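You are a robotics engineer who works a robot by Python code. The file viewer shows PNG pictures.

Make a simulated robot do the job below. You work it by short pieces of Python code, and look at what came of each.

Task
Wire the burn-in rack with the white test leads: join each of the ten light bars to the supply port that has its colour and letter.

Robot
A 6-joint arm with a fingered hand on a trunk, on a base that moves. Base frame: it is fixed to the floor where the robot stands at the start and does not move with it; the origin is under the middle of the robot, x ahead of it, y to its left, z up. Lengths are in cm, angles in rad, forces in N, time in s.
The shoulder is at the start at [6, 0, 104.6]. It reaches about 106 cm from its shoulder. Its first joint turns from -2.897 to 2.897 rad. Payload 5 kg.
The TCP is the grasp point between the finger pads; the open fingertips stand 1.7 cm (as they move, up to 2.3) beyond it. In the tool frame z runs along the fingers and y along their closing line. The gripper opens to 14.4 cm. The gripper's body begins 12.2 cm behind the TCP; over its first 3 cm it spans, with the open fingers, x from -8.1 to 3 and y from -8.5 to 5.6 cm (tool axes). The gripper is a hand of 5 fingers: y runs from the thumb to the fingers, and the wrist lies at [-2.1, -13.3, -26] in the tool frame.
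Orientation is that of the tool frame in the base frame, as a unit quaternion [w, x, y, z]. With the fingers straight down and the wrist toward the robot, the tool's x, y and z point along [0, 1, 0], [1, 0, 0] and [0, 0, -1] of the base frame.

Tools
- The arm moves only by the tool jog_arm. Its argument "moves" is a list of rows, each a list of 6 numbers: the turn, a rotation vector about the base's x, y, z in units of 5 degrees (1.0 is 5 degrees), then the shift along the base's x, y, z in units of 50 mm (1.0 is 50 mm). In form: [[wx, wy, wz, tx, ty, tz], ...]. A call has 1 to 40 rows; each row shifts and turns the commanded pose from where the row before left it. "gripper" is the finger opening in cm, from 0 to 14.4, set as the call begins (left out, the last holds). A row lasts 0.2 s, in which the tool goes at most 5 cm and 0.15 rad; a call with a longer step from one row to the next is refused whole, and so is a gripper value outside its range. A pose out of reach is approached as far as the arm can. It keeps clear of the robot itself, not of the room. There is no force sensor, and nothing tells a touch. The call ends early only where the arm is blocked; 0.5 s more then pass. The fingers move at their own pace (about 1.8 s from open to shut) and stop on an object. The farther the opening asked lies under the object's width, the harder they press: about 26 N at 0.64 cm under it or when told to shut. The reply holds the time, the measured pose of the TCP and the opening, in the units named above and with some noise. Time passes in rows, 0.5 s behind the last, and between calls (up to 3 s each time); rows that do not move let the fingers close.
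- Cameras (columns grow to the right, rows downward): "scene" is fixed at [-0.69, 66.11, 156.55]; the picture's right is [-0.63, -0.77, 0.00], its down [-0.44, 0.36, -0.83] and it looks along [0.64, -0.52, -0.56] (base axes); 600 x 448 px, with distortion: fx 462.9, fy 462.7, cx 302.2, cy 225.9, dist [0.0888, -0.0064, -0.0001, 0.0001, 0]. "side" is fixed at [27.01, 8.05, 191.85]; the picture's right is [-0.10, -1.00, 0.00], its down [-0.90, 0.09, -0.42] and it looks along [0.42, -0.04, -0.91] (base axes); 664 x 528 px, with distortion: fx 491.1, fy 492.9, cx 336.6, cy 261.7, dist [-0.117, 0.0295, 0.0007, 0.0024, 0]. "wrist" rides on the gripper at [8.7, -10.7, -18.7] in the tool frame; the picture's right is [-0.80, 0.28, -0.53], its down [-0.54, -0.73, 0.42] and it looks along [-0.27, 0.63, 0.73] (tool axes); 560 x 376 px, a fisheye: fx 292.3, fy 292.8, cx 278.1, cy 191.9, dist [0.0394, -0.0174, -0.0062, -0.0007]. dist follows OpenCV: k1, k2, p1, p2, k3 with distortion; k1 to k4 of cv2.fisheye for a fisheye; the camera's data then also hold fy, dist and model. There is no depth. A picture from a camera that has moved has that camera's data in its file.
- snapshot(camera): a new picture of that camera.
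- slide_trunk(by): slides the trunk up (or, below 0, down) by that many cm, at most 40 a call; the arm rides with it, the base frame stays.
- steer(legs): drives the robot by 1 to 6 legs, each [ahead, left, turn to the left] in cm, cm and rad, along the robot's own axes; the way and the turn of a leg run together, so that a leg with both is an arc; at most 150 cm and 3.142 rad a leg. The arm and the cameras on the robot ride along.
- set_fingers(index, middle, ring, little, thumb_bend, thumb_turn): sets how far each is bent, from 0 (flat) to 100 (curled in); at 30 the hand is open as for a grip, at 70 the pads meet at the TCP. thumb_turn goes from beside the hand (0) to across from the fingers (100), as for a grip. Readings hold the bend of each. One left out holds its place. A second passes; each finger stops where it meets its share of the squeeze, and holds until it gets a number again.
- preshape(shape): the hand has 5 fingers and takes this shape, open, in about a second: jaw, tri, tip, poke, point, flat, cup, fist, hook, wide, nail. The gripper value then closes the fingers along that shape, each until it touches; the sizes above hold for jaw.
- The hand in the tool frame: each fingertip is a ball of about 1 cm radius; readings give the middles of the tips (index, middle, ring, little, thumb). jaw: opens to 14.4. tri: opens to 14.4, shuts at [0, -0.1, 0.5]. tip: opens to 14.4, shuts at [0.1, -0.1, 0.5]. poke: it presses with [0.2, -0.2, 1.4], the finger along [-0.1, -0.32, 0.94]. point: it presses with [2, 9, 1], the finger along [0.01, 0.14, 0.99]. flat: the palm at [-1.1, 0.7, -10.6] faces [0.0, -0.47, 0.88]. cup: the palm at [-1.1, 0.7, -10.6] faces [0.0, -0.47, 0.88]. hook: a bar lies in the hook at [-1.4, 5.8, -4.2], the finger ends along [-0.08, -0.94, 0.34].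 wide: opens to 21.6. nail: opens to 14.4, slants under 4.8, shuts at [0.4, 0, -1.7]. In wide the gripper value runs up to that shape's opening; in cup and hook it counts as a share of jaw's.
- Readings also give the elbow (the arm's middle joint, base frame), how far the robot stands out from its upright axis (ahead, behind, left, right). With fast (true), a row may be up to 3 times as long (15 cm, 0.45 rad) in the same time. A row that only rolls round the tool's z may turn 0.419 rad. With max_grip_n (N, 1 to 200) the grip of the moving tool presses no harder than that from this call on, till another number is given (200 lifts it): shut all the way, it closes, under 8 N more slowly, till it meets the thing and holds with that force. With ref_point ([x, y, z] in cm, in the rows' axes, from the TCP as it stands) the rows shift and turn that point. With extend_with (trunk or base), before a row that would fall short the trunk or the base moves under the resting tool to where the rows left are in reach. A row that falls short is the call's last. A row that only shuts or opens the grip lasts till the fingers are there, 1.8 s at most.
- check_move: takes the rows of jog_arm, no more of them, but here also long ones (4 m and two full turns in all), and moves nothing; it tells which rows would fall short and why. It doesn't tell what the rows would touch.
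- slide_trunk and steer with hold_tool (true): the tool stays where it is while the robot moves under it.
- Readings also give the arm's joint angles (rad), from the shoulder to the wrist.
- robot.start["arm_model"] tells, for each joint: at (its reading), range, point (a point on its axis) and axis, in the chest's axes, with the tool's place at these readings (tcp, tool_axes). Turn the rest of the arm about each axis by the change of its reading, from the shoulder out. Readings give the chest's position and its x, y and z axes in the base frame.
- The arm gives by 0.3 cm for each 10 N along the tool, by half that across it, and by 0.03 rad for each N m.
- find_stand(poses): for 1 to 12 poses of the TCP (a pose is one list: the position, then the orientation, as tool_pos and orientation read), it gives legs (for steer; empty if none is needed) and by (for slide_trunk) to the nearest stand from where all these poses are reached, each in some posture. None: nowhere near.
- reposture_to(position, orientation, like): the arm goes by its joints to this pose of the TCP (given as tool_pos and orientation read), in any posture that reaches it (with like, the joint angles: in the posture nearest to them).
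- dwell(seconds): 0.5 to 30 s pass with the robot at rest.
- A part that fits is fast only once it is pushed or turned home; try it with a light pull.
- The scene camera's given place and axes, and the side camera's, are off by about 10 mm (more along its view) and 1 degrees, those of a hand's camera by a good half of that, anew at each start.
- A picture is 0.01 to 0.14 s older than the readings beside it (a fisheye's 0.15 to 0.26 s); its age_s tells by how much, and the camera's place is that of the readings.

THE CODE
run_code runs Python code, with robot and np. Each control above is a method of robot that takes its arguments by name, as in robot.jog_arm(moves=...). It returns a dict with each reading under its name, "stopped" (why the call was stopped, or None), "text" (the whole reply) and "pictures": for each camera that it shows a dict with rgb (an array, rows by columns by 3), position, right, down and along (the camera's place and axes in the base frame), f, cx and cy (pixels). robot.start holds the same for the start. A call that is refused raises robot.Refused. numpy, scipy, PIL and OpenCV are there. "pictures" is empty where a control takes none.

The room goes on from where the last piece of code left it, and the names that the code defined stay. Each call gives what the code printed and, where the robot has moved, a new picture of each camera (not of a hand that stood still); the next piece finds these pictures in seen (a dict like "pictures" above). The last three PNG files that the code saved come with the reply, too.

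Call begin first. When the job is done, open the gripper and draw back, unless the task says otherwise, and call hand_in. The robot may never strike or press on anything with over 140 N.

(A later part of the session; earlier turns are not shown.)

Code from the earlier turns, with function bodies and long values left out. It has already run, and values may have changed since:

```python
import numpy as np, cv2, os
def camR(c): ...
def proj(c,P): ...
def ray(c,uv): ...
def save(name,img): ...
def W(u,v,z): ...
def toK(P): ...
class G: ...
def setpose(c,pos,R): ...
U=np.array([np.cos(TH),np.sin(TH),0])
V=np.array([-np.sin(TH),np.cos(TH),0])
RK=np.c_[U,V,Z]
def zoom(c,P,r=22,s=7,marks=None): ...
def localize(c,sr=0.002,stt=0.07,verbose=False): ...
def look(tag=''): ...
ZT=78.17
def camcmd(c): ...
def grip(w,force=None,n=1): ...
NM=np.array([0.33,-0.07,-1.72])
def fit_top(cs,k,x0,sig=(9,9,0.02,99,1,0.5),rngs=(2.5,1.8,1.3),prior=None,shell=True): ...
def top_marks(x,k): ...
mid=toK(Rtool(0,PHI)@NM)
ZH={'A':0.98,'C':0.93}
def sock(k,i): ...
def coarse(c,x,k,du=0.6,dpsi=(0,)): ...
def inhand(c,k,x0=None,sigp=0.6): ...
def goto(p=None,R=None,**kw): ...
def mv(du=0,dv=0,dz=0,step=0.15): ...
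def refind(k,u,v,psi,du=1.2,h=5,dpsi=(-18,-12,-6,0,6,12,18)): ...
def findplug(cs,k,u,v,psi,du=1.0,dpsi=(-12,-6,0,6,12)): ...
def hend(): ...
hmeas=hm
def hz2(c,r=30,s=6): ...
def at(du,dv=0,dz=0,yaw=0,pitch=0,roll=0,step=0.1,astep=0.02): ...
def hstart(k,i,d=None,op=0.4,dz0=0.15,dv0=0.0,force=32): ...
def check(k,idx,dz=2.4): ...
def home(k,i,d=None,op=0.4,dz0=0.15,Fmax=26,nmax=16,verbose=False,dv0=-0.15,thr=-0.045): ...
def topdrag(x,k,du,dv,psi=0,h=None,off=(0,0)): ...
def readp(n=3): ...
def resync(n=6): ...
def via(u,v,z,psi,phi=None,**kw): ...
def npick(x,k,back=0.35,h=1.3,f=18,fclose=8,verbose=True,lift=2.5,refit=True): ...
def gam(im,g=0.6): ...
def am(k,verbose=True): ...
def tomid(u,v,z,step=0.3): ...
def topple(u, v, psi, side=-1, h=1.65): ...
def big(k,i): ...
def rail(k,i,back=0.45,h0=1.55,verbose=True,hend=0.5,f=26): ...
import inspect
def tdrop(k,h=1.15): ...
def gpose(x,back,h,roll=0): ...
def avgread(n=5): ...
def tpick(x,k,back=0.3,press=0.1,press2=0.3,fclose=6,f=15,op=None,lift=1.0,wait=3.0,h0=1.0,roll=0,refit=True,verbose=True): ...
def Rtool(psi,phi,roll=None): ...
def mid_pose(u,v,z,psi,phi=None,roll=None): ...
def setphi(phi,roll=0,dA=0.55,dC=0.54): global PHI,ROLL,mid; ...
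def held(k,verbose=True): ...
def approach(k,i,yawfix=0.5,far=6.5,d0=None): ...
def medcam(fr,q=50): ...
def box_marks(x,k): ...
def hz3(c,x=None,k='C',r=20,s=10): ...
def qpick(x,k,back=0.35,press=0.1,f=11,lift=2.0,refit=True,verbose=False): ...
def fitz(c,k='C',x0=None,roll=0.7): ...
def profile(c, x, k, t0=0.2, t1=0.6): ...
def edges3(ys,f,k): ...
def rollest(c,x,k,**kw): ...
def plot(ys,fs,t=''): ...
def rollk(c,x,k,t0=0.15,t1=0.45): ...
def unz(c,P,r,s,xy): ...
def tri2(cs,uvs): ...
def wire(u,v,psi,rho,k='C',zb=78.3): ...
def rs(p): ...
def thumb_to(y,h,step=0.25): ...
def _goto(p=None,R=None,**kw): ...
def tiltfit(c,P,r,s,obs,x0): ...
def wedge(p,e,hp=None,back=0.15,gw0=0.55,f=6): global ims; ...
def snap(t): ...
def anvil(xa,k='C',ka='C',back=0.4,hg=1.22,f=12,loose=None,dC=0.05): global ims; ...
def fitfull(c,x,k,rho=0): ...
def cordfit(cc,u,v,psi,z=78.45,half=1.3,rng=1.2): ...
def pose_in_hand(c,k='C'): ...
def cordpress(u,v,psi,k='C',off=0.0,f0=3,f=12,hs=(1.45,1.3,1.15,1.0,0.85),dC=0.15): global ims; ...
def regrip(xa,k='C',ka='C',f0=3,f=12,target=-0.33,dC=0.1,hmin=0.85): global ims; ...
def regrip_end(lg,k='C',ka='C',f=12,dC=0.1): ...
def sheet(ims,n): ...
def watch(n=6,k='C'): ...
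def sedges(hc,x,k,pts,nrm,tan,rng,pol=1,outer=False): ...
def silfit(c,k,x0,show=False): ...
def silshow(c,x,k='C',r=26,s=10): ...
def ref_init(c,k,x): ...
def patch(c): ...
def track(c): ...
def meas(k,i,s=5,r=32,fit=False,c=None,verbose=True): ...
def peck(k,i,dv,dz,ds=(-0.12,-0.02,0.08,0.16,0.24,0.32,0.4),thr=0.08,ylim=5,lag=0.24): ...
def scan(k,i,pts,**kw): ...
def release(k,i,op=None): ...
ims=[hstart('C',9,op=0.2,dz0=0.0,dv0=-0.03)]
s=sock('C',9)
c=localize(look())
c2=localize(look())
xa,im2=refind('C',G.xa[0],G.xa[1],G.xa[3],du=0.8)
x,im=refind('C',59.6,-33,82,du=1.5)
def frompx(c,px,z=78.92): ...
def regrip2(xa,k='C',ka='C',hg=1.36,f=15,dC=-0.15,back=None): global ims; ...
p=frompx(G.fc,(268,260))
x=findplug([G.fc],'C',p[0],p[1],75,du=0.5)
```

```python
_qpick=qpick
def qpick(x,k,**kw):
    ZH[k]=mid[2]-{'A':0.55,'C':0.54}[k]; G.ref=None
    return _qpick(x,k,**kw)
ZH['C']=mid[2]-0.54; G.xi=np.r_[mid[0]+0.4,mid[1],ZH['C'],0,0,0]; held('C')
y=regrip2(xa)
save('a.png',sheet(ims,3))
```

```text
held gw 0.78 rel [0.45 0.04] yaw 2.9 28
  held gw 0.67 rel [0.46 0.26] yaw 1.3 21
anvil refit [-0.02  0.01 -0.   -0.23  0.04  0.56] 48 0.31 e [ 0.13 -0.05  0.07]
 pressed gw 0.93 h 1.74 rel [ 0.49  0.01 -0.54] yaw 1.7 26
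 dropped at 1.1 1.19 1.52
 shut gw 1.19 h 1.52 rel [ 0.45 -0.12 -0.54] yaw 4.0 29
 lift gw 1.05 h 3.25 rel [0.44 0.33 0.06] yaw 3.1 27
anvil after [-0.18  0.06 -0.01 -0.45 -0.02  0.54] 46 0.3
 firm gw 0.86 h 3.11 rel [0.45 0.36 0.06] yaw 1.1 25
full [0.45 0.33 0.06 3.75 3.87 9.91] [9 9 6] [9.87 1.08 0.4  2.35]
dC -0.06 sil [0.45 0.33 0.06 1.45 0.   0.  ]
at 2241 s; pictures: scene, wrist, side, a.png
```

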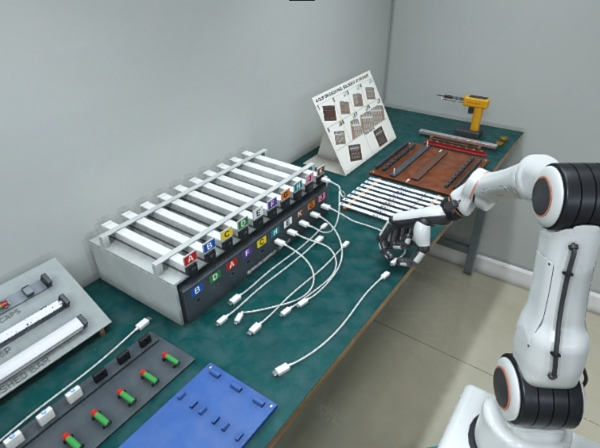

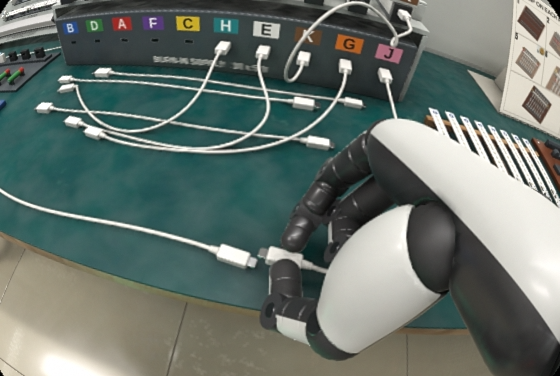

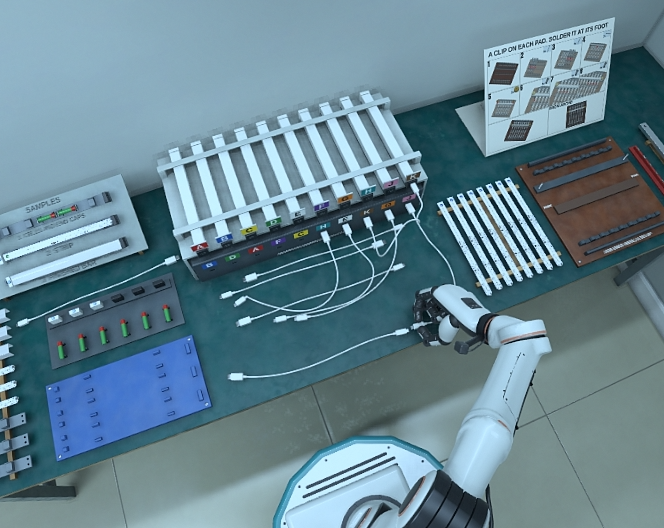

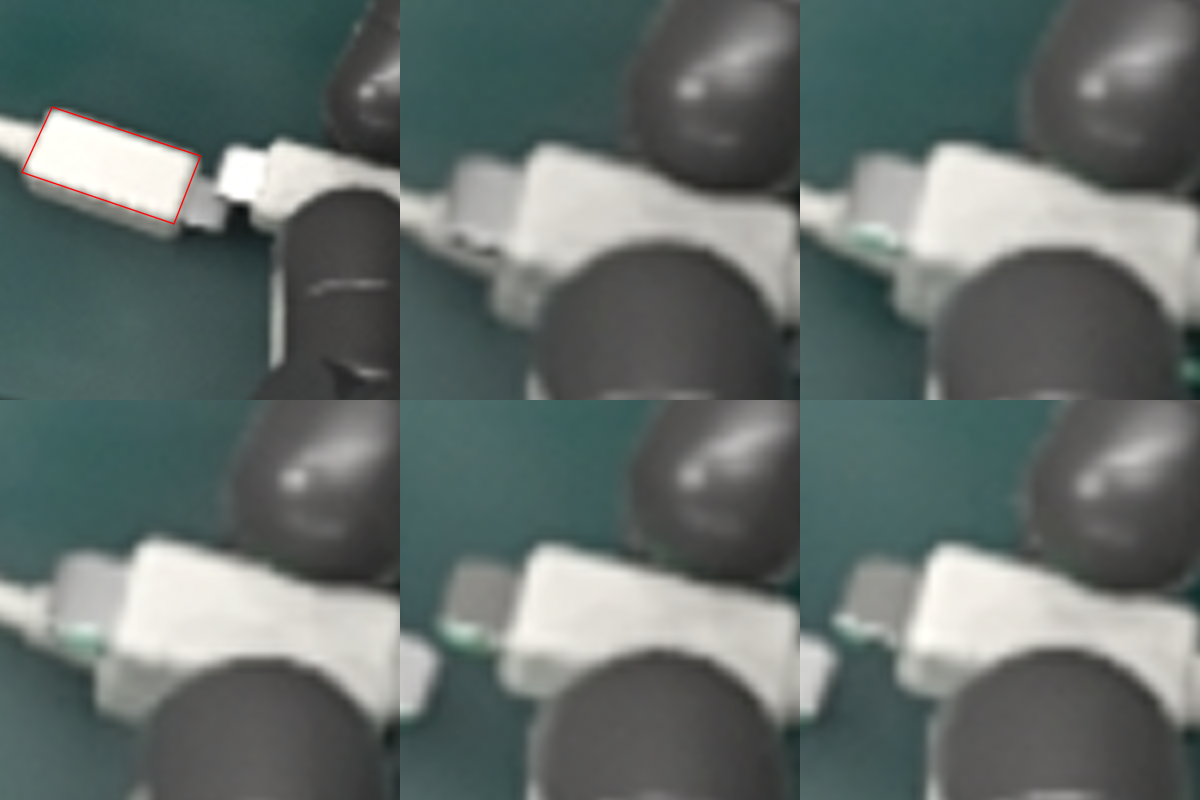

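```python
src=inspect.getsource(regrip2)
src=src.replace("for g in (1.1,1.3,1.55):","for g in (1.35,1.7):").replace("grip(g,4,1); hh","grip(g,12,2); hh").replace("if hh<hg+0.25: break","if hh<hg+0.2: break").replace("grip(0,4,3); G.xi[1]=mid[1]-0.4","grip(0,4,5); G.xi[1]=mid[1]-0.35")
src=src.replace("G.e_=e; G.a3=a3;","if c['gw']>1.0: save('a.png',sheet(ims,3)); raise RuntimeError('did not close')\n    G.e_=e; G.a3=a3;")
exec(src); SRC={'regrip2':src}
G.xi[1]-=0.52*(ZH['C']-(mid[2]-0.54)); ZH['C']=mid[2]-0.54; G.xi[2]=ZH['C']
y=regrip2(G.xa,hg=1.33)
save('a.png',sheet(ims,3))
```

```text
held gw 0.86 rel [0.48 0.03] yaw 0.9 26
anvil refit [ 0.23  0.14 -0.    0.02 -0.01  0.4 ] 47 0.23 e [ 0.06 -0.01  0.2 ]
 pressed gw 0.80 h 1.17 rel [ 0.56 -0.36 -0.54] yaw 2.2 31
 dropped at 1.35 1.34 1.13
 shut gw 0.73 h 1.14 rel [ 0.63 -0.36 -0.54] yaw 6.8 34
 lift gw 0.72 h 2.91 rel [0.56 0.04 0.26] yaw 7.6 29
anvil after [-0.17 -0.21 -0.01  0.28 -0.09  0.45] 48 0.23
 firm gw 0.75 h 2.91 rel [0.5  0.08 0.26] yaw 7.0 29
full [ 0.49  0.02  0.26  6.34 -8.35  0.56] [9 7 6] [0.52 1.22 0.33 1.48]
dC -0.27 sil [0.49 0.11 0.27 6.11 0.   0.  ]
at 2255 s; pictures: scene, wrist, side, a.png
```

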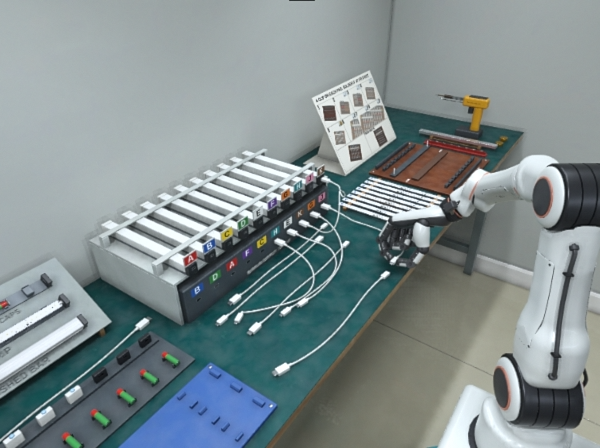

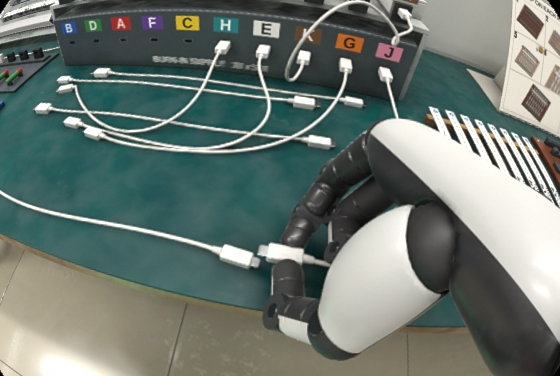

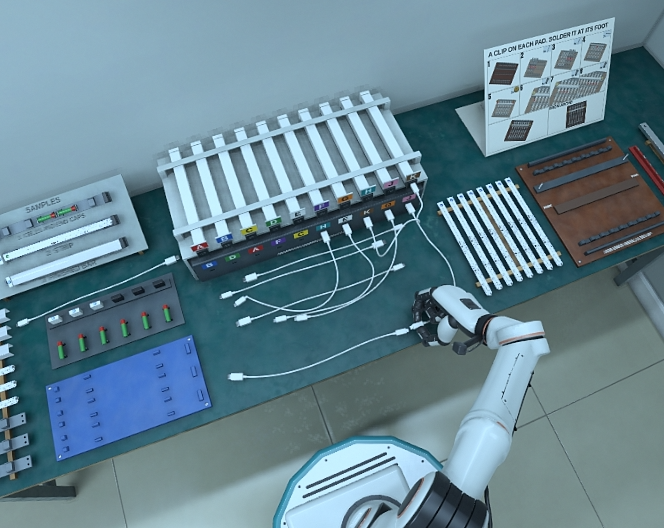

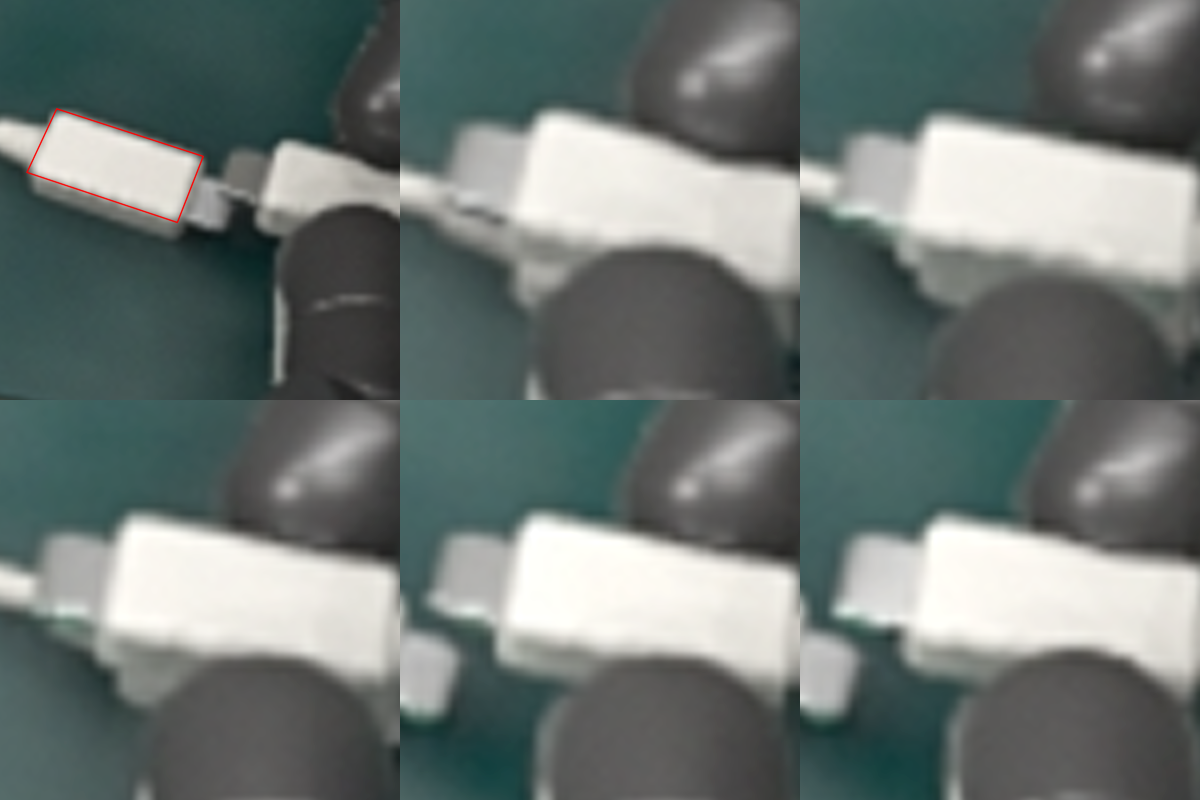

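```python
import inspect
ims=[]
c=held('C'); ims.append(hz3(c)); print(ZH,mid,G.ref)
for P in [(57,-31,85,75),(63,-33,89.5,45),(70,-34.5,92,15),(74,-34.9,92.2,-3)]:
    via(*P,step=1.5); robot.dwell(seconds=0.5); c=held('C'); ims.append(hz3(c))
save('a.png',sheet(ims,3))
```

```text
held gw 0.75 rel [0.5  0.08] yaw 6.9 28
{'A': np.float64(1.1235954754366984), 'C': np.float64(1.9390235159829838)} [-0.516  0.07   1.674] None
  held gw 0.75 rel [0.5 0.1] yaw 6.1 30
  held gw 0.75 rel [0.53 0.01] yaw 6.6 31
  held gw 0.75 rel [0.53 0.01] yaw 6.5 32
  held gw 0.75 rel [ 0.51 -0.01] yaw 5.9 25
at 2263 s; pictures: scene, wrist, side, a.png
```

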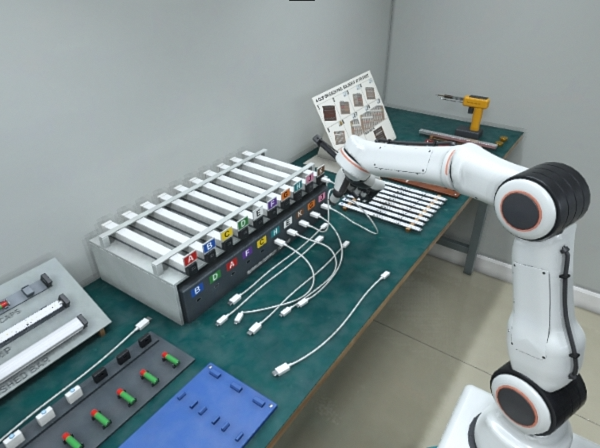

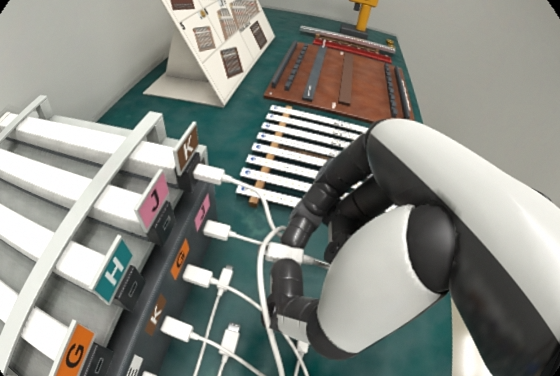

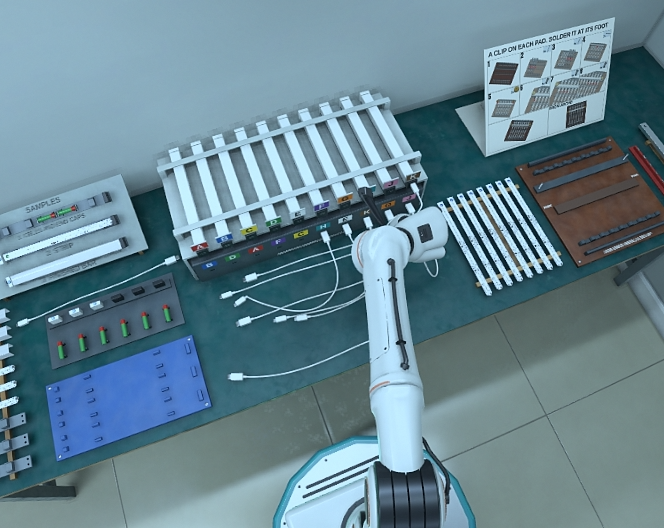

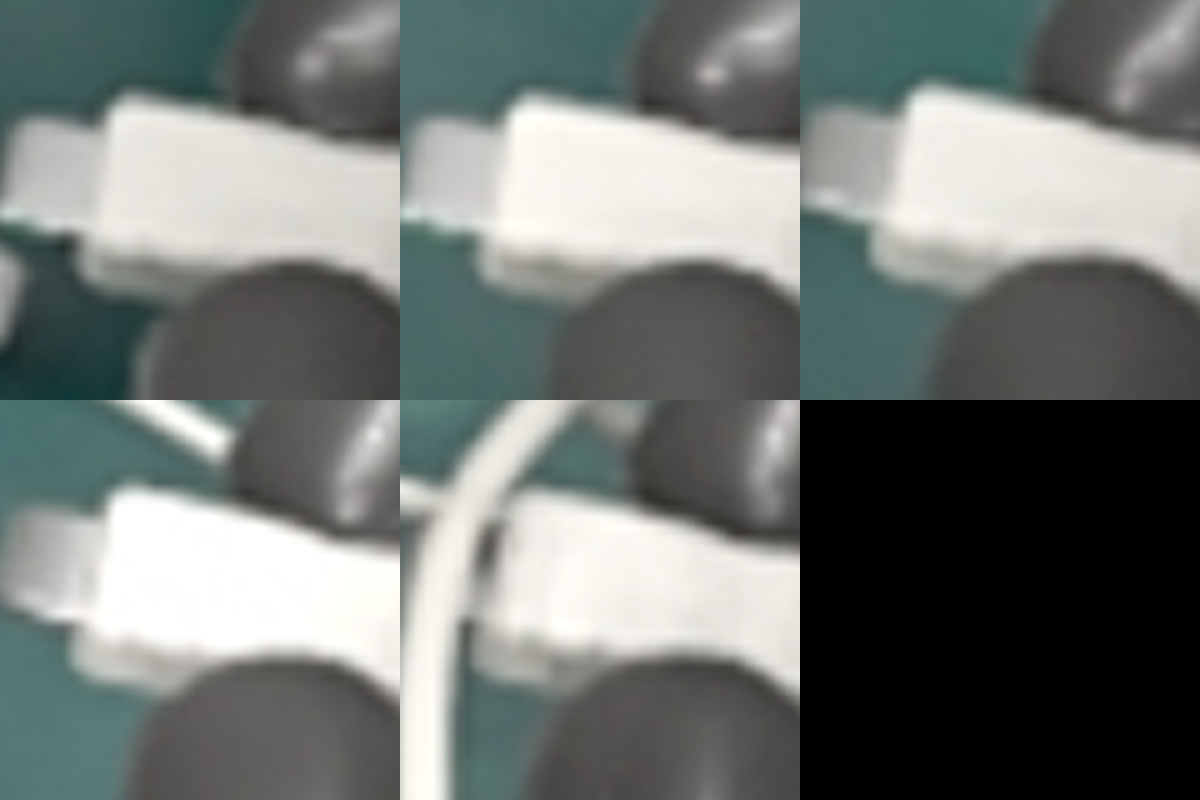

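```python
w=seen['wrist']['rgb']; s=seen['scene']['rgb']; d=seen['side']['rgb']
a=cv2.resize(w[130:376,150:400],None,fx=3.4,fy=3.4,interpolation=cv2.INTER_CUBIC)
b=cv2.resize(s[150:290,270:410],None,fx=6,fy=6,interpolation=cv2.INTER_CUBIC)
save('a.png',sheet([gam(a,0.8),b],2))
print(toK(G.cp+G.cR@NM))
```

```text
[ 74.038 -34.906  92.215]
at 2263 s; pictures: a.png
```

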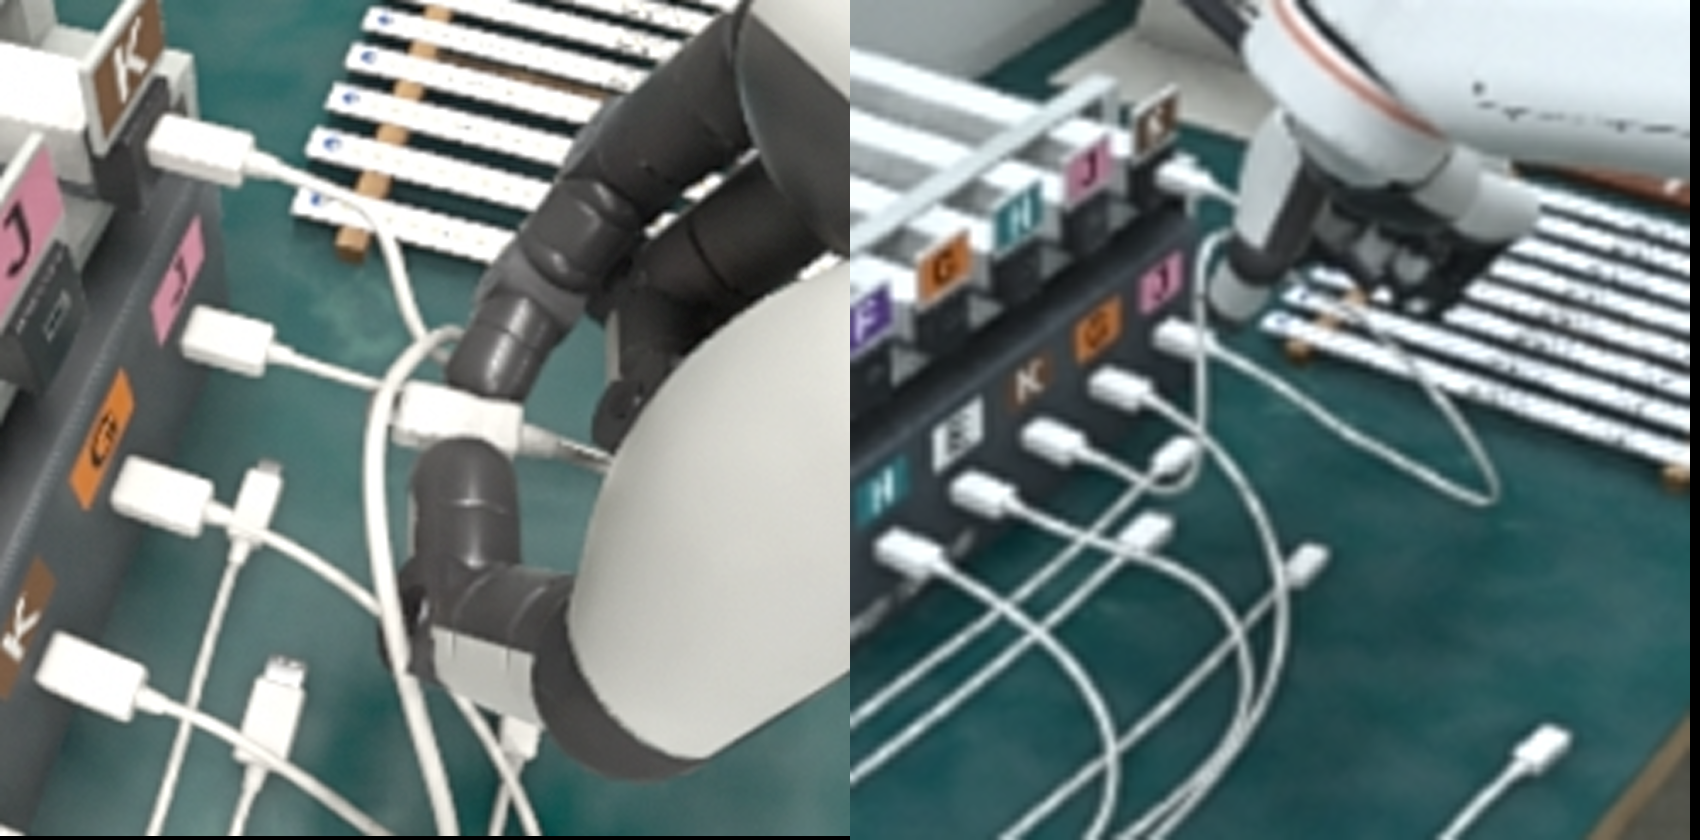

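```python
via(68,-34.7,92.2,-3,step=1.0); robot.dwell(seconds=1.0); c1=localize(held('C'))
via(68,-34.7,97,-3,step=1.5); robot.dwell(seconds=0.5); c2=localize(held('C'))
s=robot.snapshot(camera='scene')['pictures']['scene']['rgb']
a=cv2.resize(c1['rgb'][130:376,100:350],None,fx=2.2,fy=2.2,interpolation=cv2.INTER_CUBIC)
a2=cv2.resize(c2['rgb'][130:376,100:350],None,fx=2.2,fy=2.2,interpolation=cv2.INTER_CUBIC)
b=cv2.resize(s[150:290,270:410],None,fx=4,fy=4,interpolation=cv2.INTER_CUBIC)
save('a.png',sheet([gam(a,0.8),gam(a2,0.8),b],3))
```

```text
held gw 0.75 rel [0.55 0.02] yaw 6.6 27
  held gw 0.75 rel [0.53 0.  ] yaw 6.3 29
at 2267 s; pictures: scene, wrist, side, a.png
```

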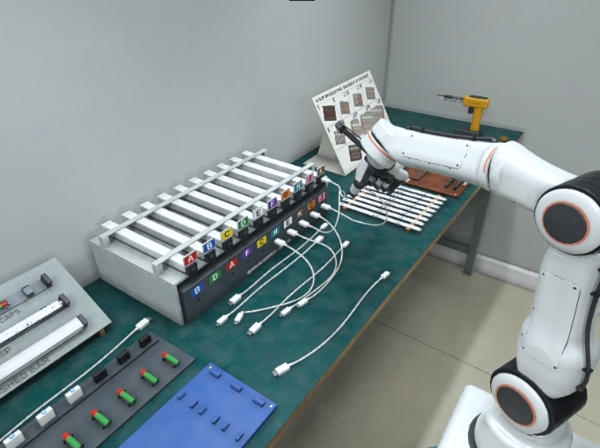

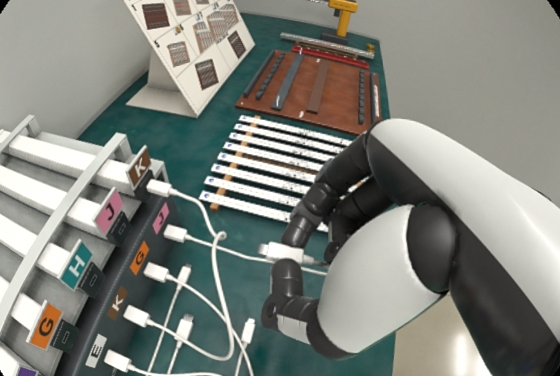

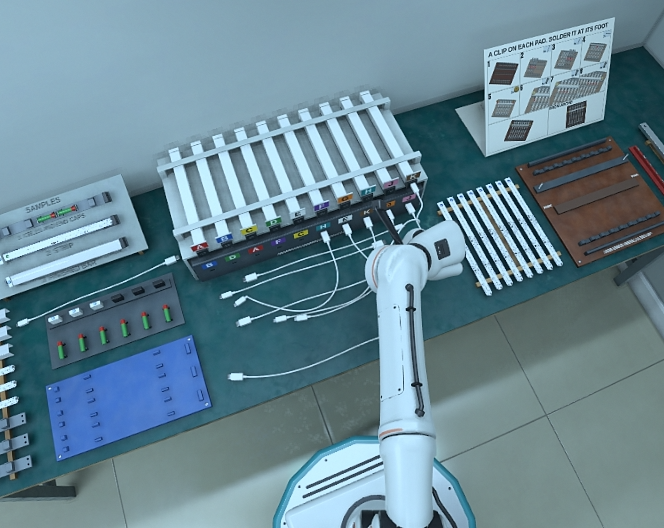

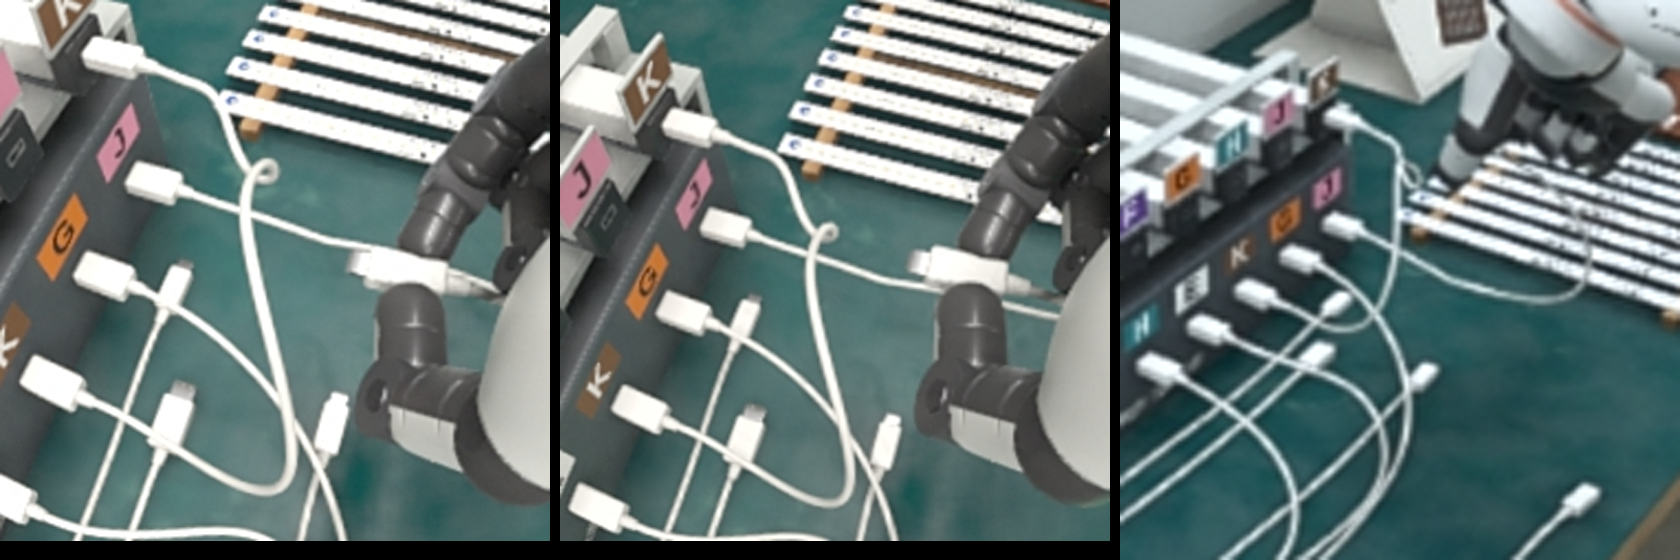

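```python
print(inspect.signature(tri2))
def tri(cs,pxs):
    A=np.zeros((3,3)); b=np.zeros(3)
    for c,px in zip(cs,pxs):
        d=ray(c,np.array([px],float))[0]; d=d/np.linalg.norm(d); M=np.eye(3)-np.outer(d,d); A+=M; b+=M@c['position']
    return toK(np.linalg.solve(A,b))
f1=lambda x,y:(100+x/2.2,130+y/2.2); f2=lambda x,y:(100+(x-560)/2.2,130+y/2.2)
print(tri([c1,c2],[f1(265,160),f2(826,225)]), tri([c1,c2],[f1(270,182),f2(829,240)]), tri([c1,c2],[f1(265,492),f2(825,503)]), tri([c1,c2],[f1(215,97),f2(775,158)]))
sc=seen['scene']
for px in [f1(248,200),f1(250,250),f1(265,300),f1(280,350)]:
    d=ray(c1,np.array([px],float))[0]; 
    out=[]
    for z in (86,88,90,92,94,96):
        P=c1['position']+d*(z-c1['position'][2])/d[2]; q=proj(c2,P)[0]; q2=proj(sc,P)[0]; out.append((z,toK(P)[:2].round(1).tolist(),((q-[100,130])*2.2+[560,0]).round().tolist(),((q2-[270,150])*4+[1120,0]).round().tolist()))
    print(px); [print('  ',o) for o in out]
```

```text
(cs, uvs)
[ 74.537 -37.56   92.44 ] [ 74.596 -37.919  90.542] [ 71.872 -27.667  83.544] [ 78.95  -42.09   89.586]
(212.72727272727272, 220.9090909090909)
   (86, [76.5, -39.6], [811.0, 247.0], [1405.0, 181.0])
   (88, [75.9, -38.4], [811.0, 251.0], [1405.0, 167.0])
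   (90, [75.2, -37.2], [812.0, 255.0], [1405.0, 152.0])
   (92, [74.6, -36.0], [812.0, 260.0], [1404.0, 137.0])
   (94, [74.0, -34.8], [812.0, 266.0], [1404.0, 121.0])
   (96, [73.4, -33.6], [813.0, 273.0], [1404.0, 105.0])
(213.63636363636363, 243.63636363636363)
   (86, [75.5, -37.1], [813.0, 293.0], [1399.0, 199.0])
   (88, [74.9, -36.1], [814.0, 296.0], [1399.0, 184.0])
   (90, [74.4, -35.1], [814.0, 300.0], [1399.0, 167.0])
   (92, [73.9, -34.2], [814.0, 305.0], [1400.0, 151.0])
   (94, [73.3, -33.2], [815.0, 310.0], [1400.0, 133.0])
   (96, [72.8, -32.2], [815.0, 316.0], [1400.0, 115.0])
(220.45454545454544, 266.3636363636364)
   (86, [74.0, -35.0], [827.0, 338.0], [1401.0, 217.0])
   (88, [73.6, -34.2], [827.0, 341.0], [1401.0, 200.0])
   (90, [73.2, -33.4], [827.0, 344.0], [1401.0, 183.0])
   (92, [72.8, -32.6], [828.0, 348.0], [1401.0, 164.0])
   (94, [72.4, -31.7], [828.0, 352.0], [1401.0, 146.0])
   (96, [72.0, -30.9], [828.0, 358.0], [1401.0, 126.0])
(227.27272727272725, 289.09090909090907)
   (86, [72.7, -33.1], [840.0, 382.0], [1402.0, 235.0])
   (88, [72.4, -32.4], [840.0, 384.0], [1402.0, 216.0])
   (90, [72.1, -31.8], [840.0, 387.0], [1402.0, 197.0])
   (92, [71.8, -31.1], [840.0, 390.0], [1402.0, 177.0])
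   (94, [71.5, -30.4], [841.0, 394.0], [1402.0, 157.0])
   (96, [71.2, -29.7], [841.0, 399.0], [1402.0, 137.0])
at 2267 s; pictures: none, as the robot has not moved
```

```python
via(77.6,-34.9,96.5,-3,step=1.2); robot.dwell(seconds=0.5); ca=held('C')
via(77.8,-34.9,92.3,-3,step=0.7); robot.dwell(seconds=0.5); c=held('C')
save('a.png',sheet([hz3(ca),hz3(c)],2))
```

```text
held gw 0.75 rel [ 0.53 -0.02] yaw 6.0 30
  held gw 0.75 rel [ 0.51 -0.03] yaw 6.8 29
at 2273 s; pictures: scene, wrist, side, a.png
```

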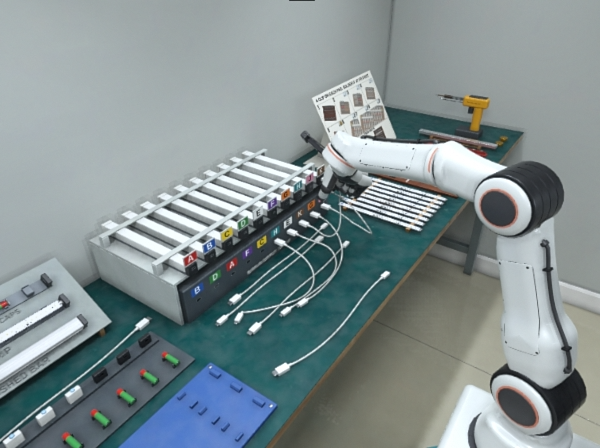

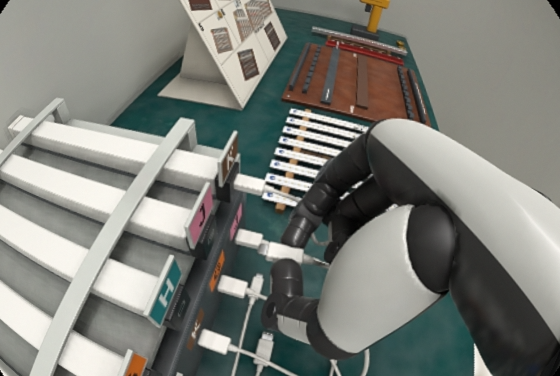

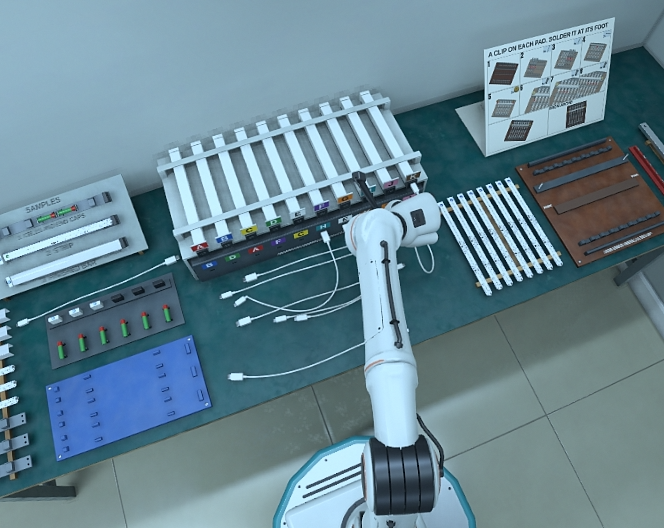

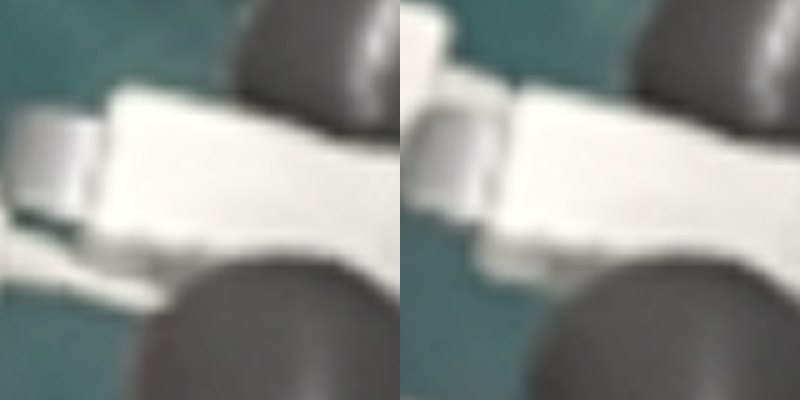

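```python
print(G.last['fingertips'], G.views[-12]['tips'][[0,4]])
im=approach('C',8,yawfix=0.8,far=3.6)
c=look(); y=silfit(c,'C',inhand(c,'C',G.xi)[0]); print(y, (y[0]-np.r_[mid,0,0,0]).round(2), G.y0)
save('a.png',sheet(big('C',8)+[silshow(c,y[0])],3))
```

```text
[[0.51, 1.34, -1.69], [-1.25, -0.34, -8.32], [-3.57, -0.59, -9.36], [-5.37, -0.81, -10.05], [0.32, -1.51, -1.77]] [[ 0.48  1.35 -1.47]
 [ 0.29 -1.61 -1.71]]
inhand [ 0.5  -0.01  0.26  6.96 -0.02  0.38] 30 0.53 gw 0.75
vo 133 off [-0.13  0.01 -0.13] [ 0.01 -0.02  0.09]
 cmd [-0.5 -0.   0. ] give [-0.    0.01 -0.04] 133 | gw 0.75 [ 0.45 -0.05  6.61] 0.14 | tip [-0.69 -0.03 -0.17]
(array([-0.063,  0.144,  1.939,  5.979,  0.   ,  0.   ]), (16, 4, 9), np.float64(0.17), np.float64(-0.08)) [0.45 0.07 0.27 5.98 0.   0.  ] [-0.031  0.181  1.939  6.106  0.     0.   ]
at 2280 s; pictures: scene, wrist, side, a.png
```

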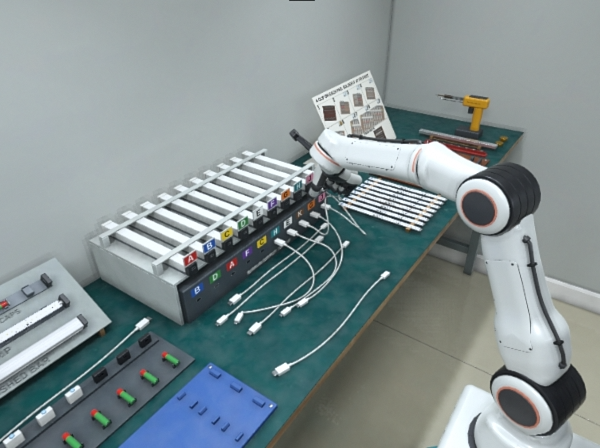

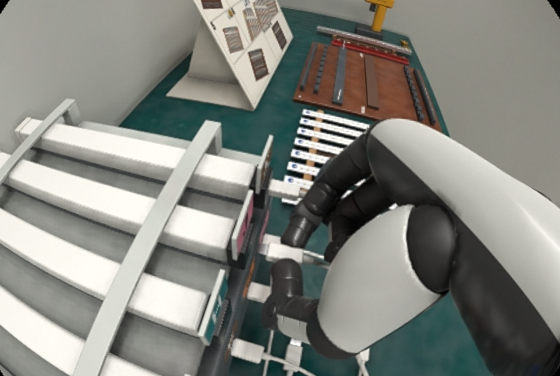

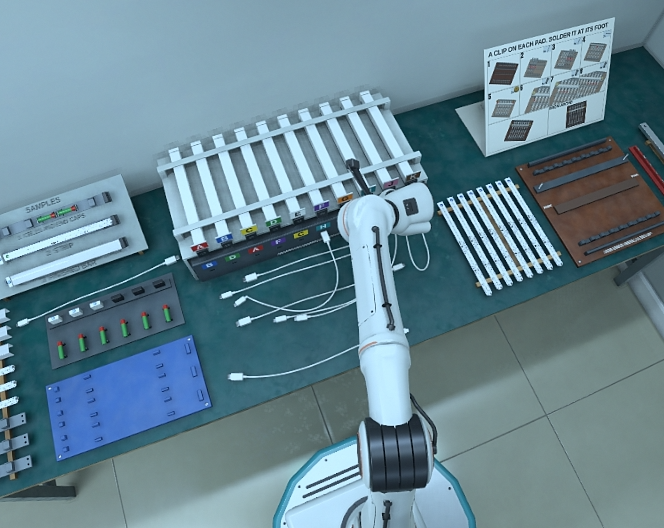

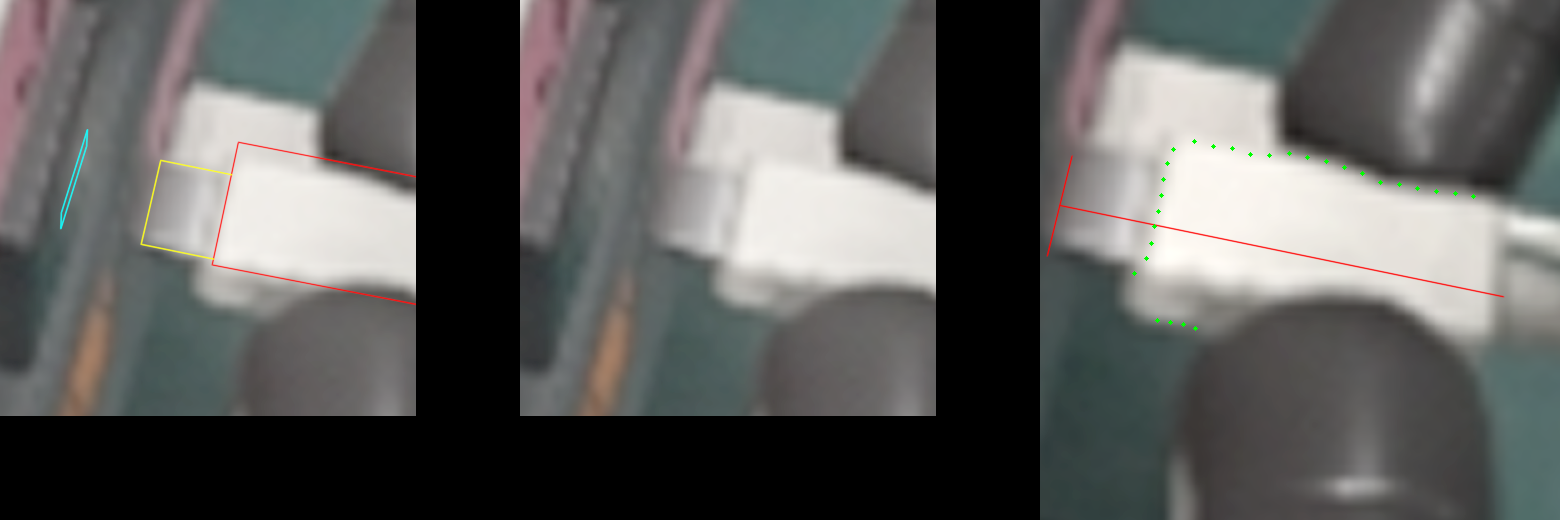

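```python
yy=y[0].copy(); yy[0]+=0.1; ref_init(c,'C',yy); meas('C',8)
line=lambda dzs,b=0.08:[(b+0.52*z,z) for z in dzs]
ok,ims=scan('C',8,line([-0.05,-0.15,0.05,-0.25]))
print(ok); save('a.png',sheet(ims,4))
```

```text
cmd [-0.69 -0.03 -0.15] give [ 0.    0.01 -0.04] 133 | gw 0.75 [0.55 0.07 5.94] 0.04 | tip [-0.57  0.06 -0.17]
peck 0.05 -0.05 hand [0.55 0.07 5.98] -0.12:(-0.10 0.05 0.07 y-0.0 g0.03) -0.02:(-0.03 0.10 0.01 y0.1 g-0.01) 0.08:(0.03 0.09 -0.01 y0.4 g-0.05) 0.16:(0.03 0.09 -0.00 y0.3 g-0.12) 0.24:(0.07 0.09 -0.00 y0.7 g-0.15) 0.32:(0.14 0.11 -0.01 y1.2 g-0.15) 0.40:(0.21 0.12 -0.04 y2.8 g-0.15)
True
at 2286 s; pictures: scene, wrist, side, a.png
```

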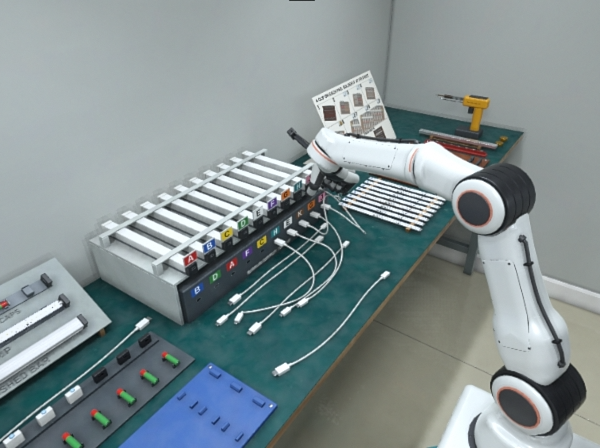

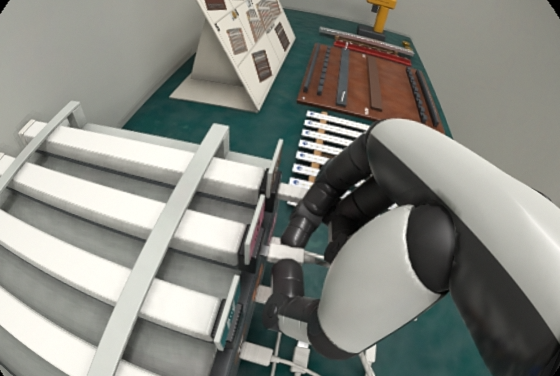

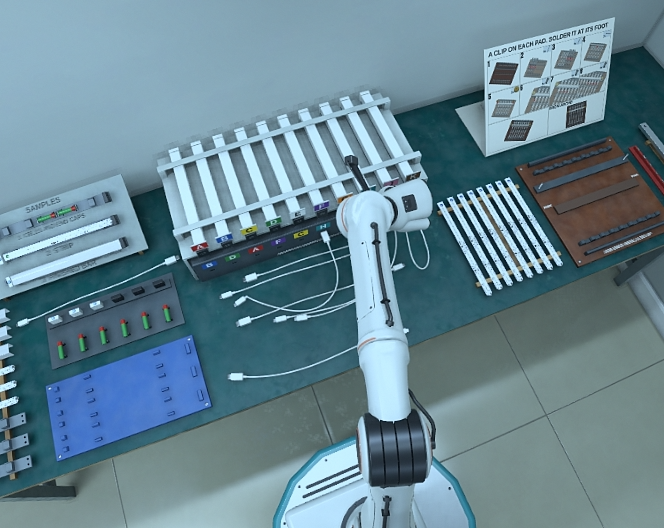

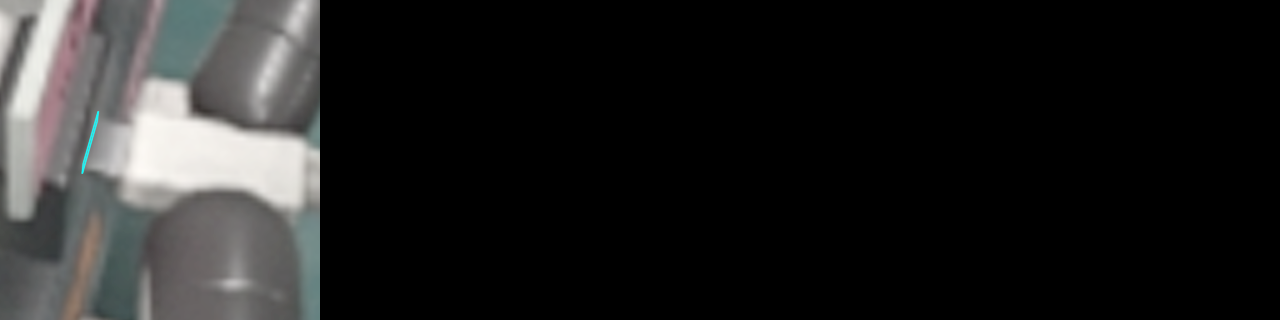

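```python
ims=[]
grip(0,18,1); ims.append(gam(meas('C',8)))
for d,dv,dz in [(0.48,0,0),(0.56,0,0.03),(0.64,0,0.03)]:
    at(d,dv,dz); ims.append(gam(meas('C',8)))
    if abs(G.m['x'][3]-6)>7 or d-G.m['depth']>0.4: break
save('a.png',sheet(ims,4))
```

```text
cmd [ 0.4 -0.   0. ] give [-0.1  -0.04  0.03] 122 | gw 0.76 [0.47 0.07 7.98] 0.31 | tip [ 0.17  0.09 -0.01]
 cmd [0.48 0.   0.  ] give [-0.16 -0.05  0.04] 127 | gw 0.76 [0.45 0.07 9.06] 0.32 | tip [ 0.17  0.12 -0.  ]
 cmd [ 0.56 -0.    0.03] give [-0.22 -0.06  0.01] 126 | gw 0.76 [0.44 0.07 9.41] 0.3 | tip [ 0.17  0.12 -0.  ]
 cmd [0.64 0.   0.03] give [-0.15 -0.08 -0.  ] 113 | gw 0.75 [ 0.39  0.07 10.14] 0.31 | tip [ 0.27  0.13 -0.01]
at 2288 s; pictures: scene, wrist, side, a.png
```

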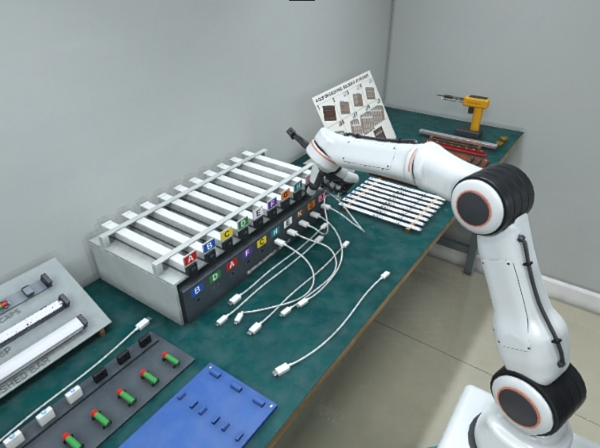

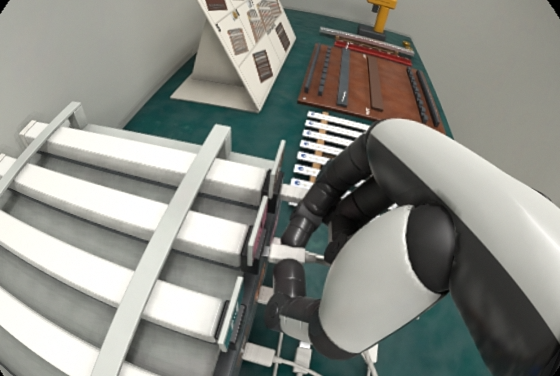

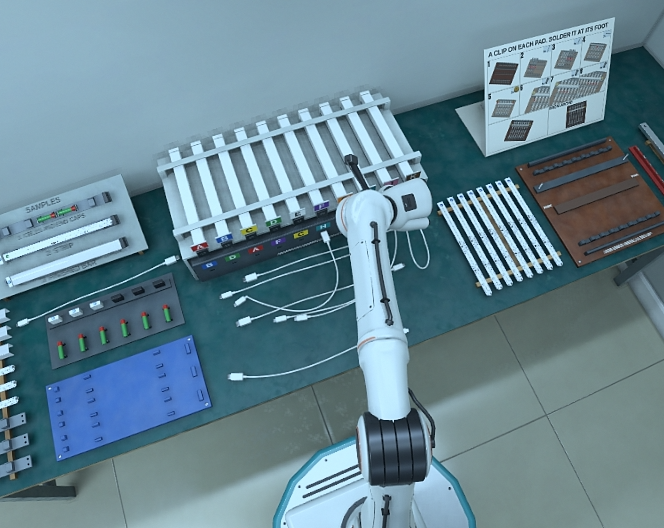

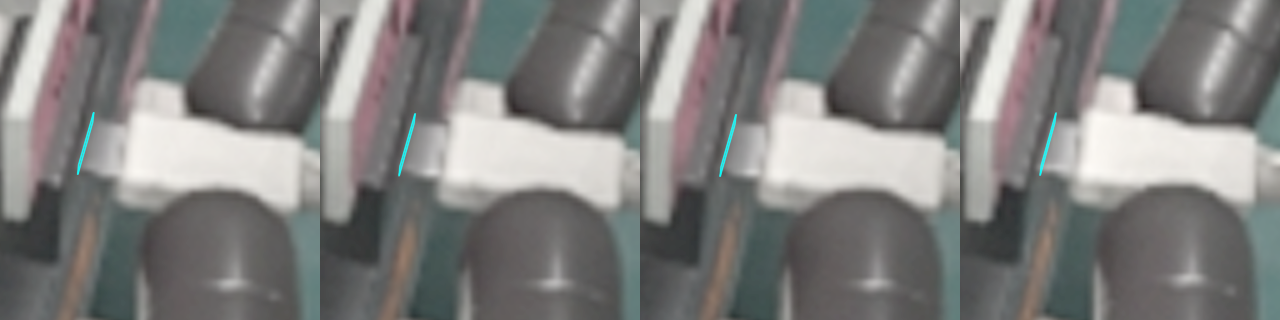

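```python
ims=[]
for d,dv,dz in [(0.64,0.08,-0.03),(0.66,0.14,-0.08),(0.72,0.18,-0.1)]:
    at(d,dv,dz); ims.append(gam(meas('C',8))); print('   world yaw',G.m['xw'][3].round(1))
    if abs(G.m['x'][3]-6)>7 or d-G.m['depth']>0.45: break
save('a.png',sheet(ims,4))
```

```text
cmd [ 0.64  0.08 -0.03] give [-0.16 -0.1   0.08] 120 | gw 0.75 [ 0.39  0.06 10.9 ] 0.38 | tip [0.25 0.2  0.01]
   world yaw 6.9
 cmd [ 0.66  0.14 -0.08] give [-0.18 -0.15  0.08] 118 | gw 0.75 [0.38 0.06 9.34] 0.31 | tip [ 0.26  0.16 -0.04]
   world yaw 5.3
 cmd [ 0.72  0.18 -0.1 ] give [-0.23 -0.19  0.07] 121 | gw 0.76 [0.38 0.06 9.09] 0.32 | tip [ 0.26  0.15 -0.07]
   world yaw 5.1
at 2290 s; pictures: scene, wrist, side, a.png
```

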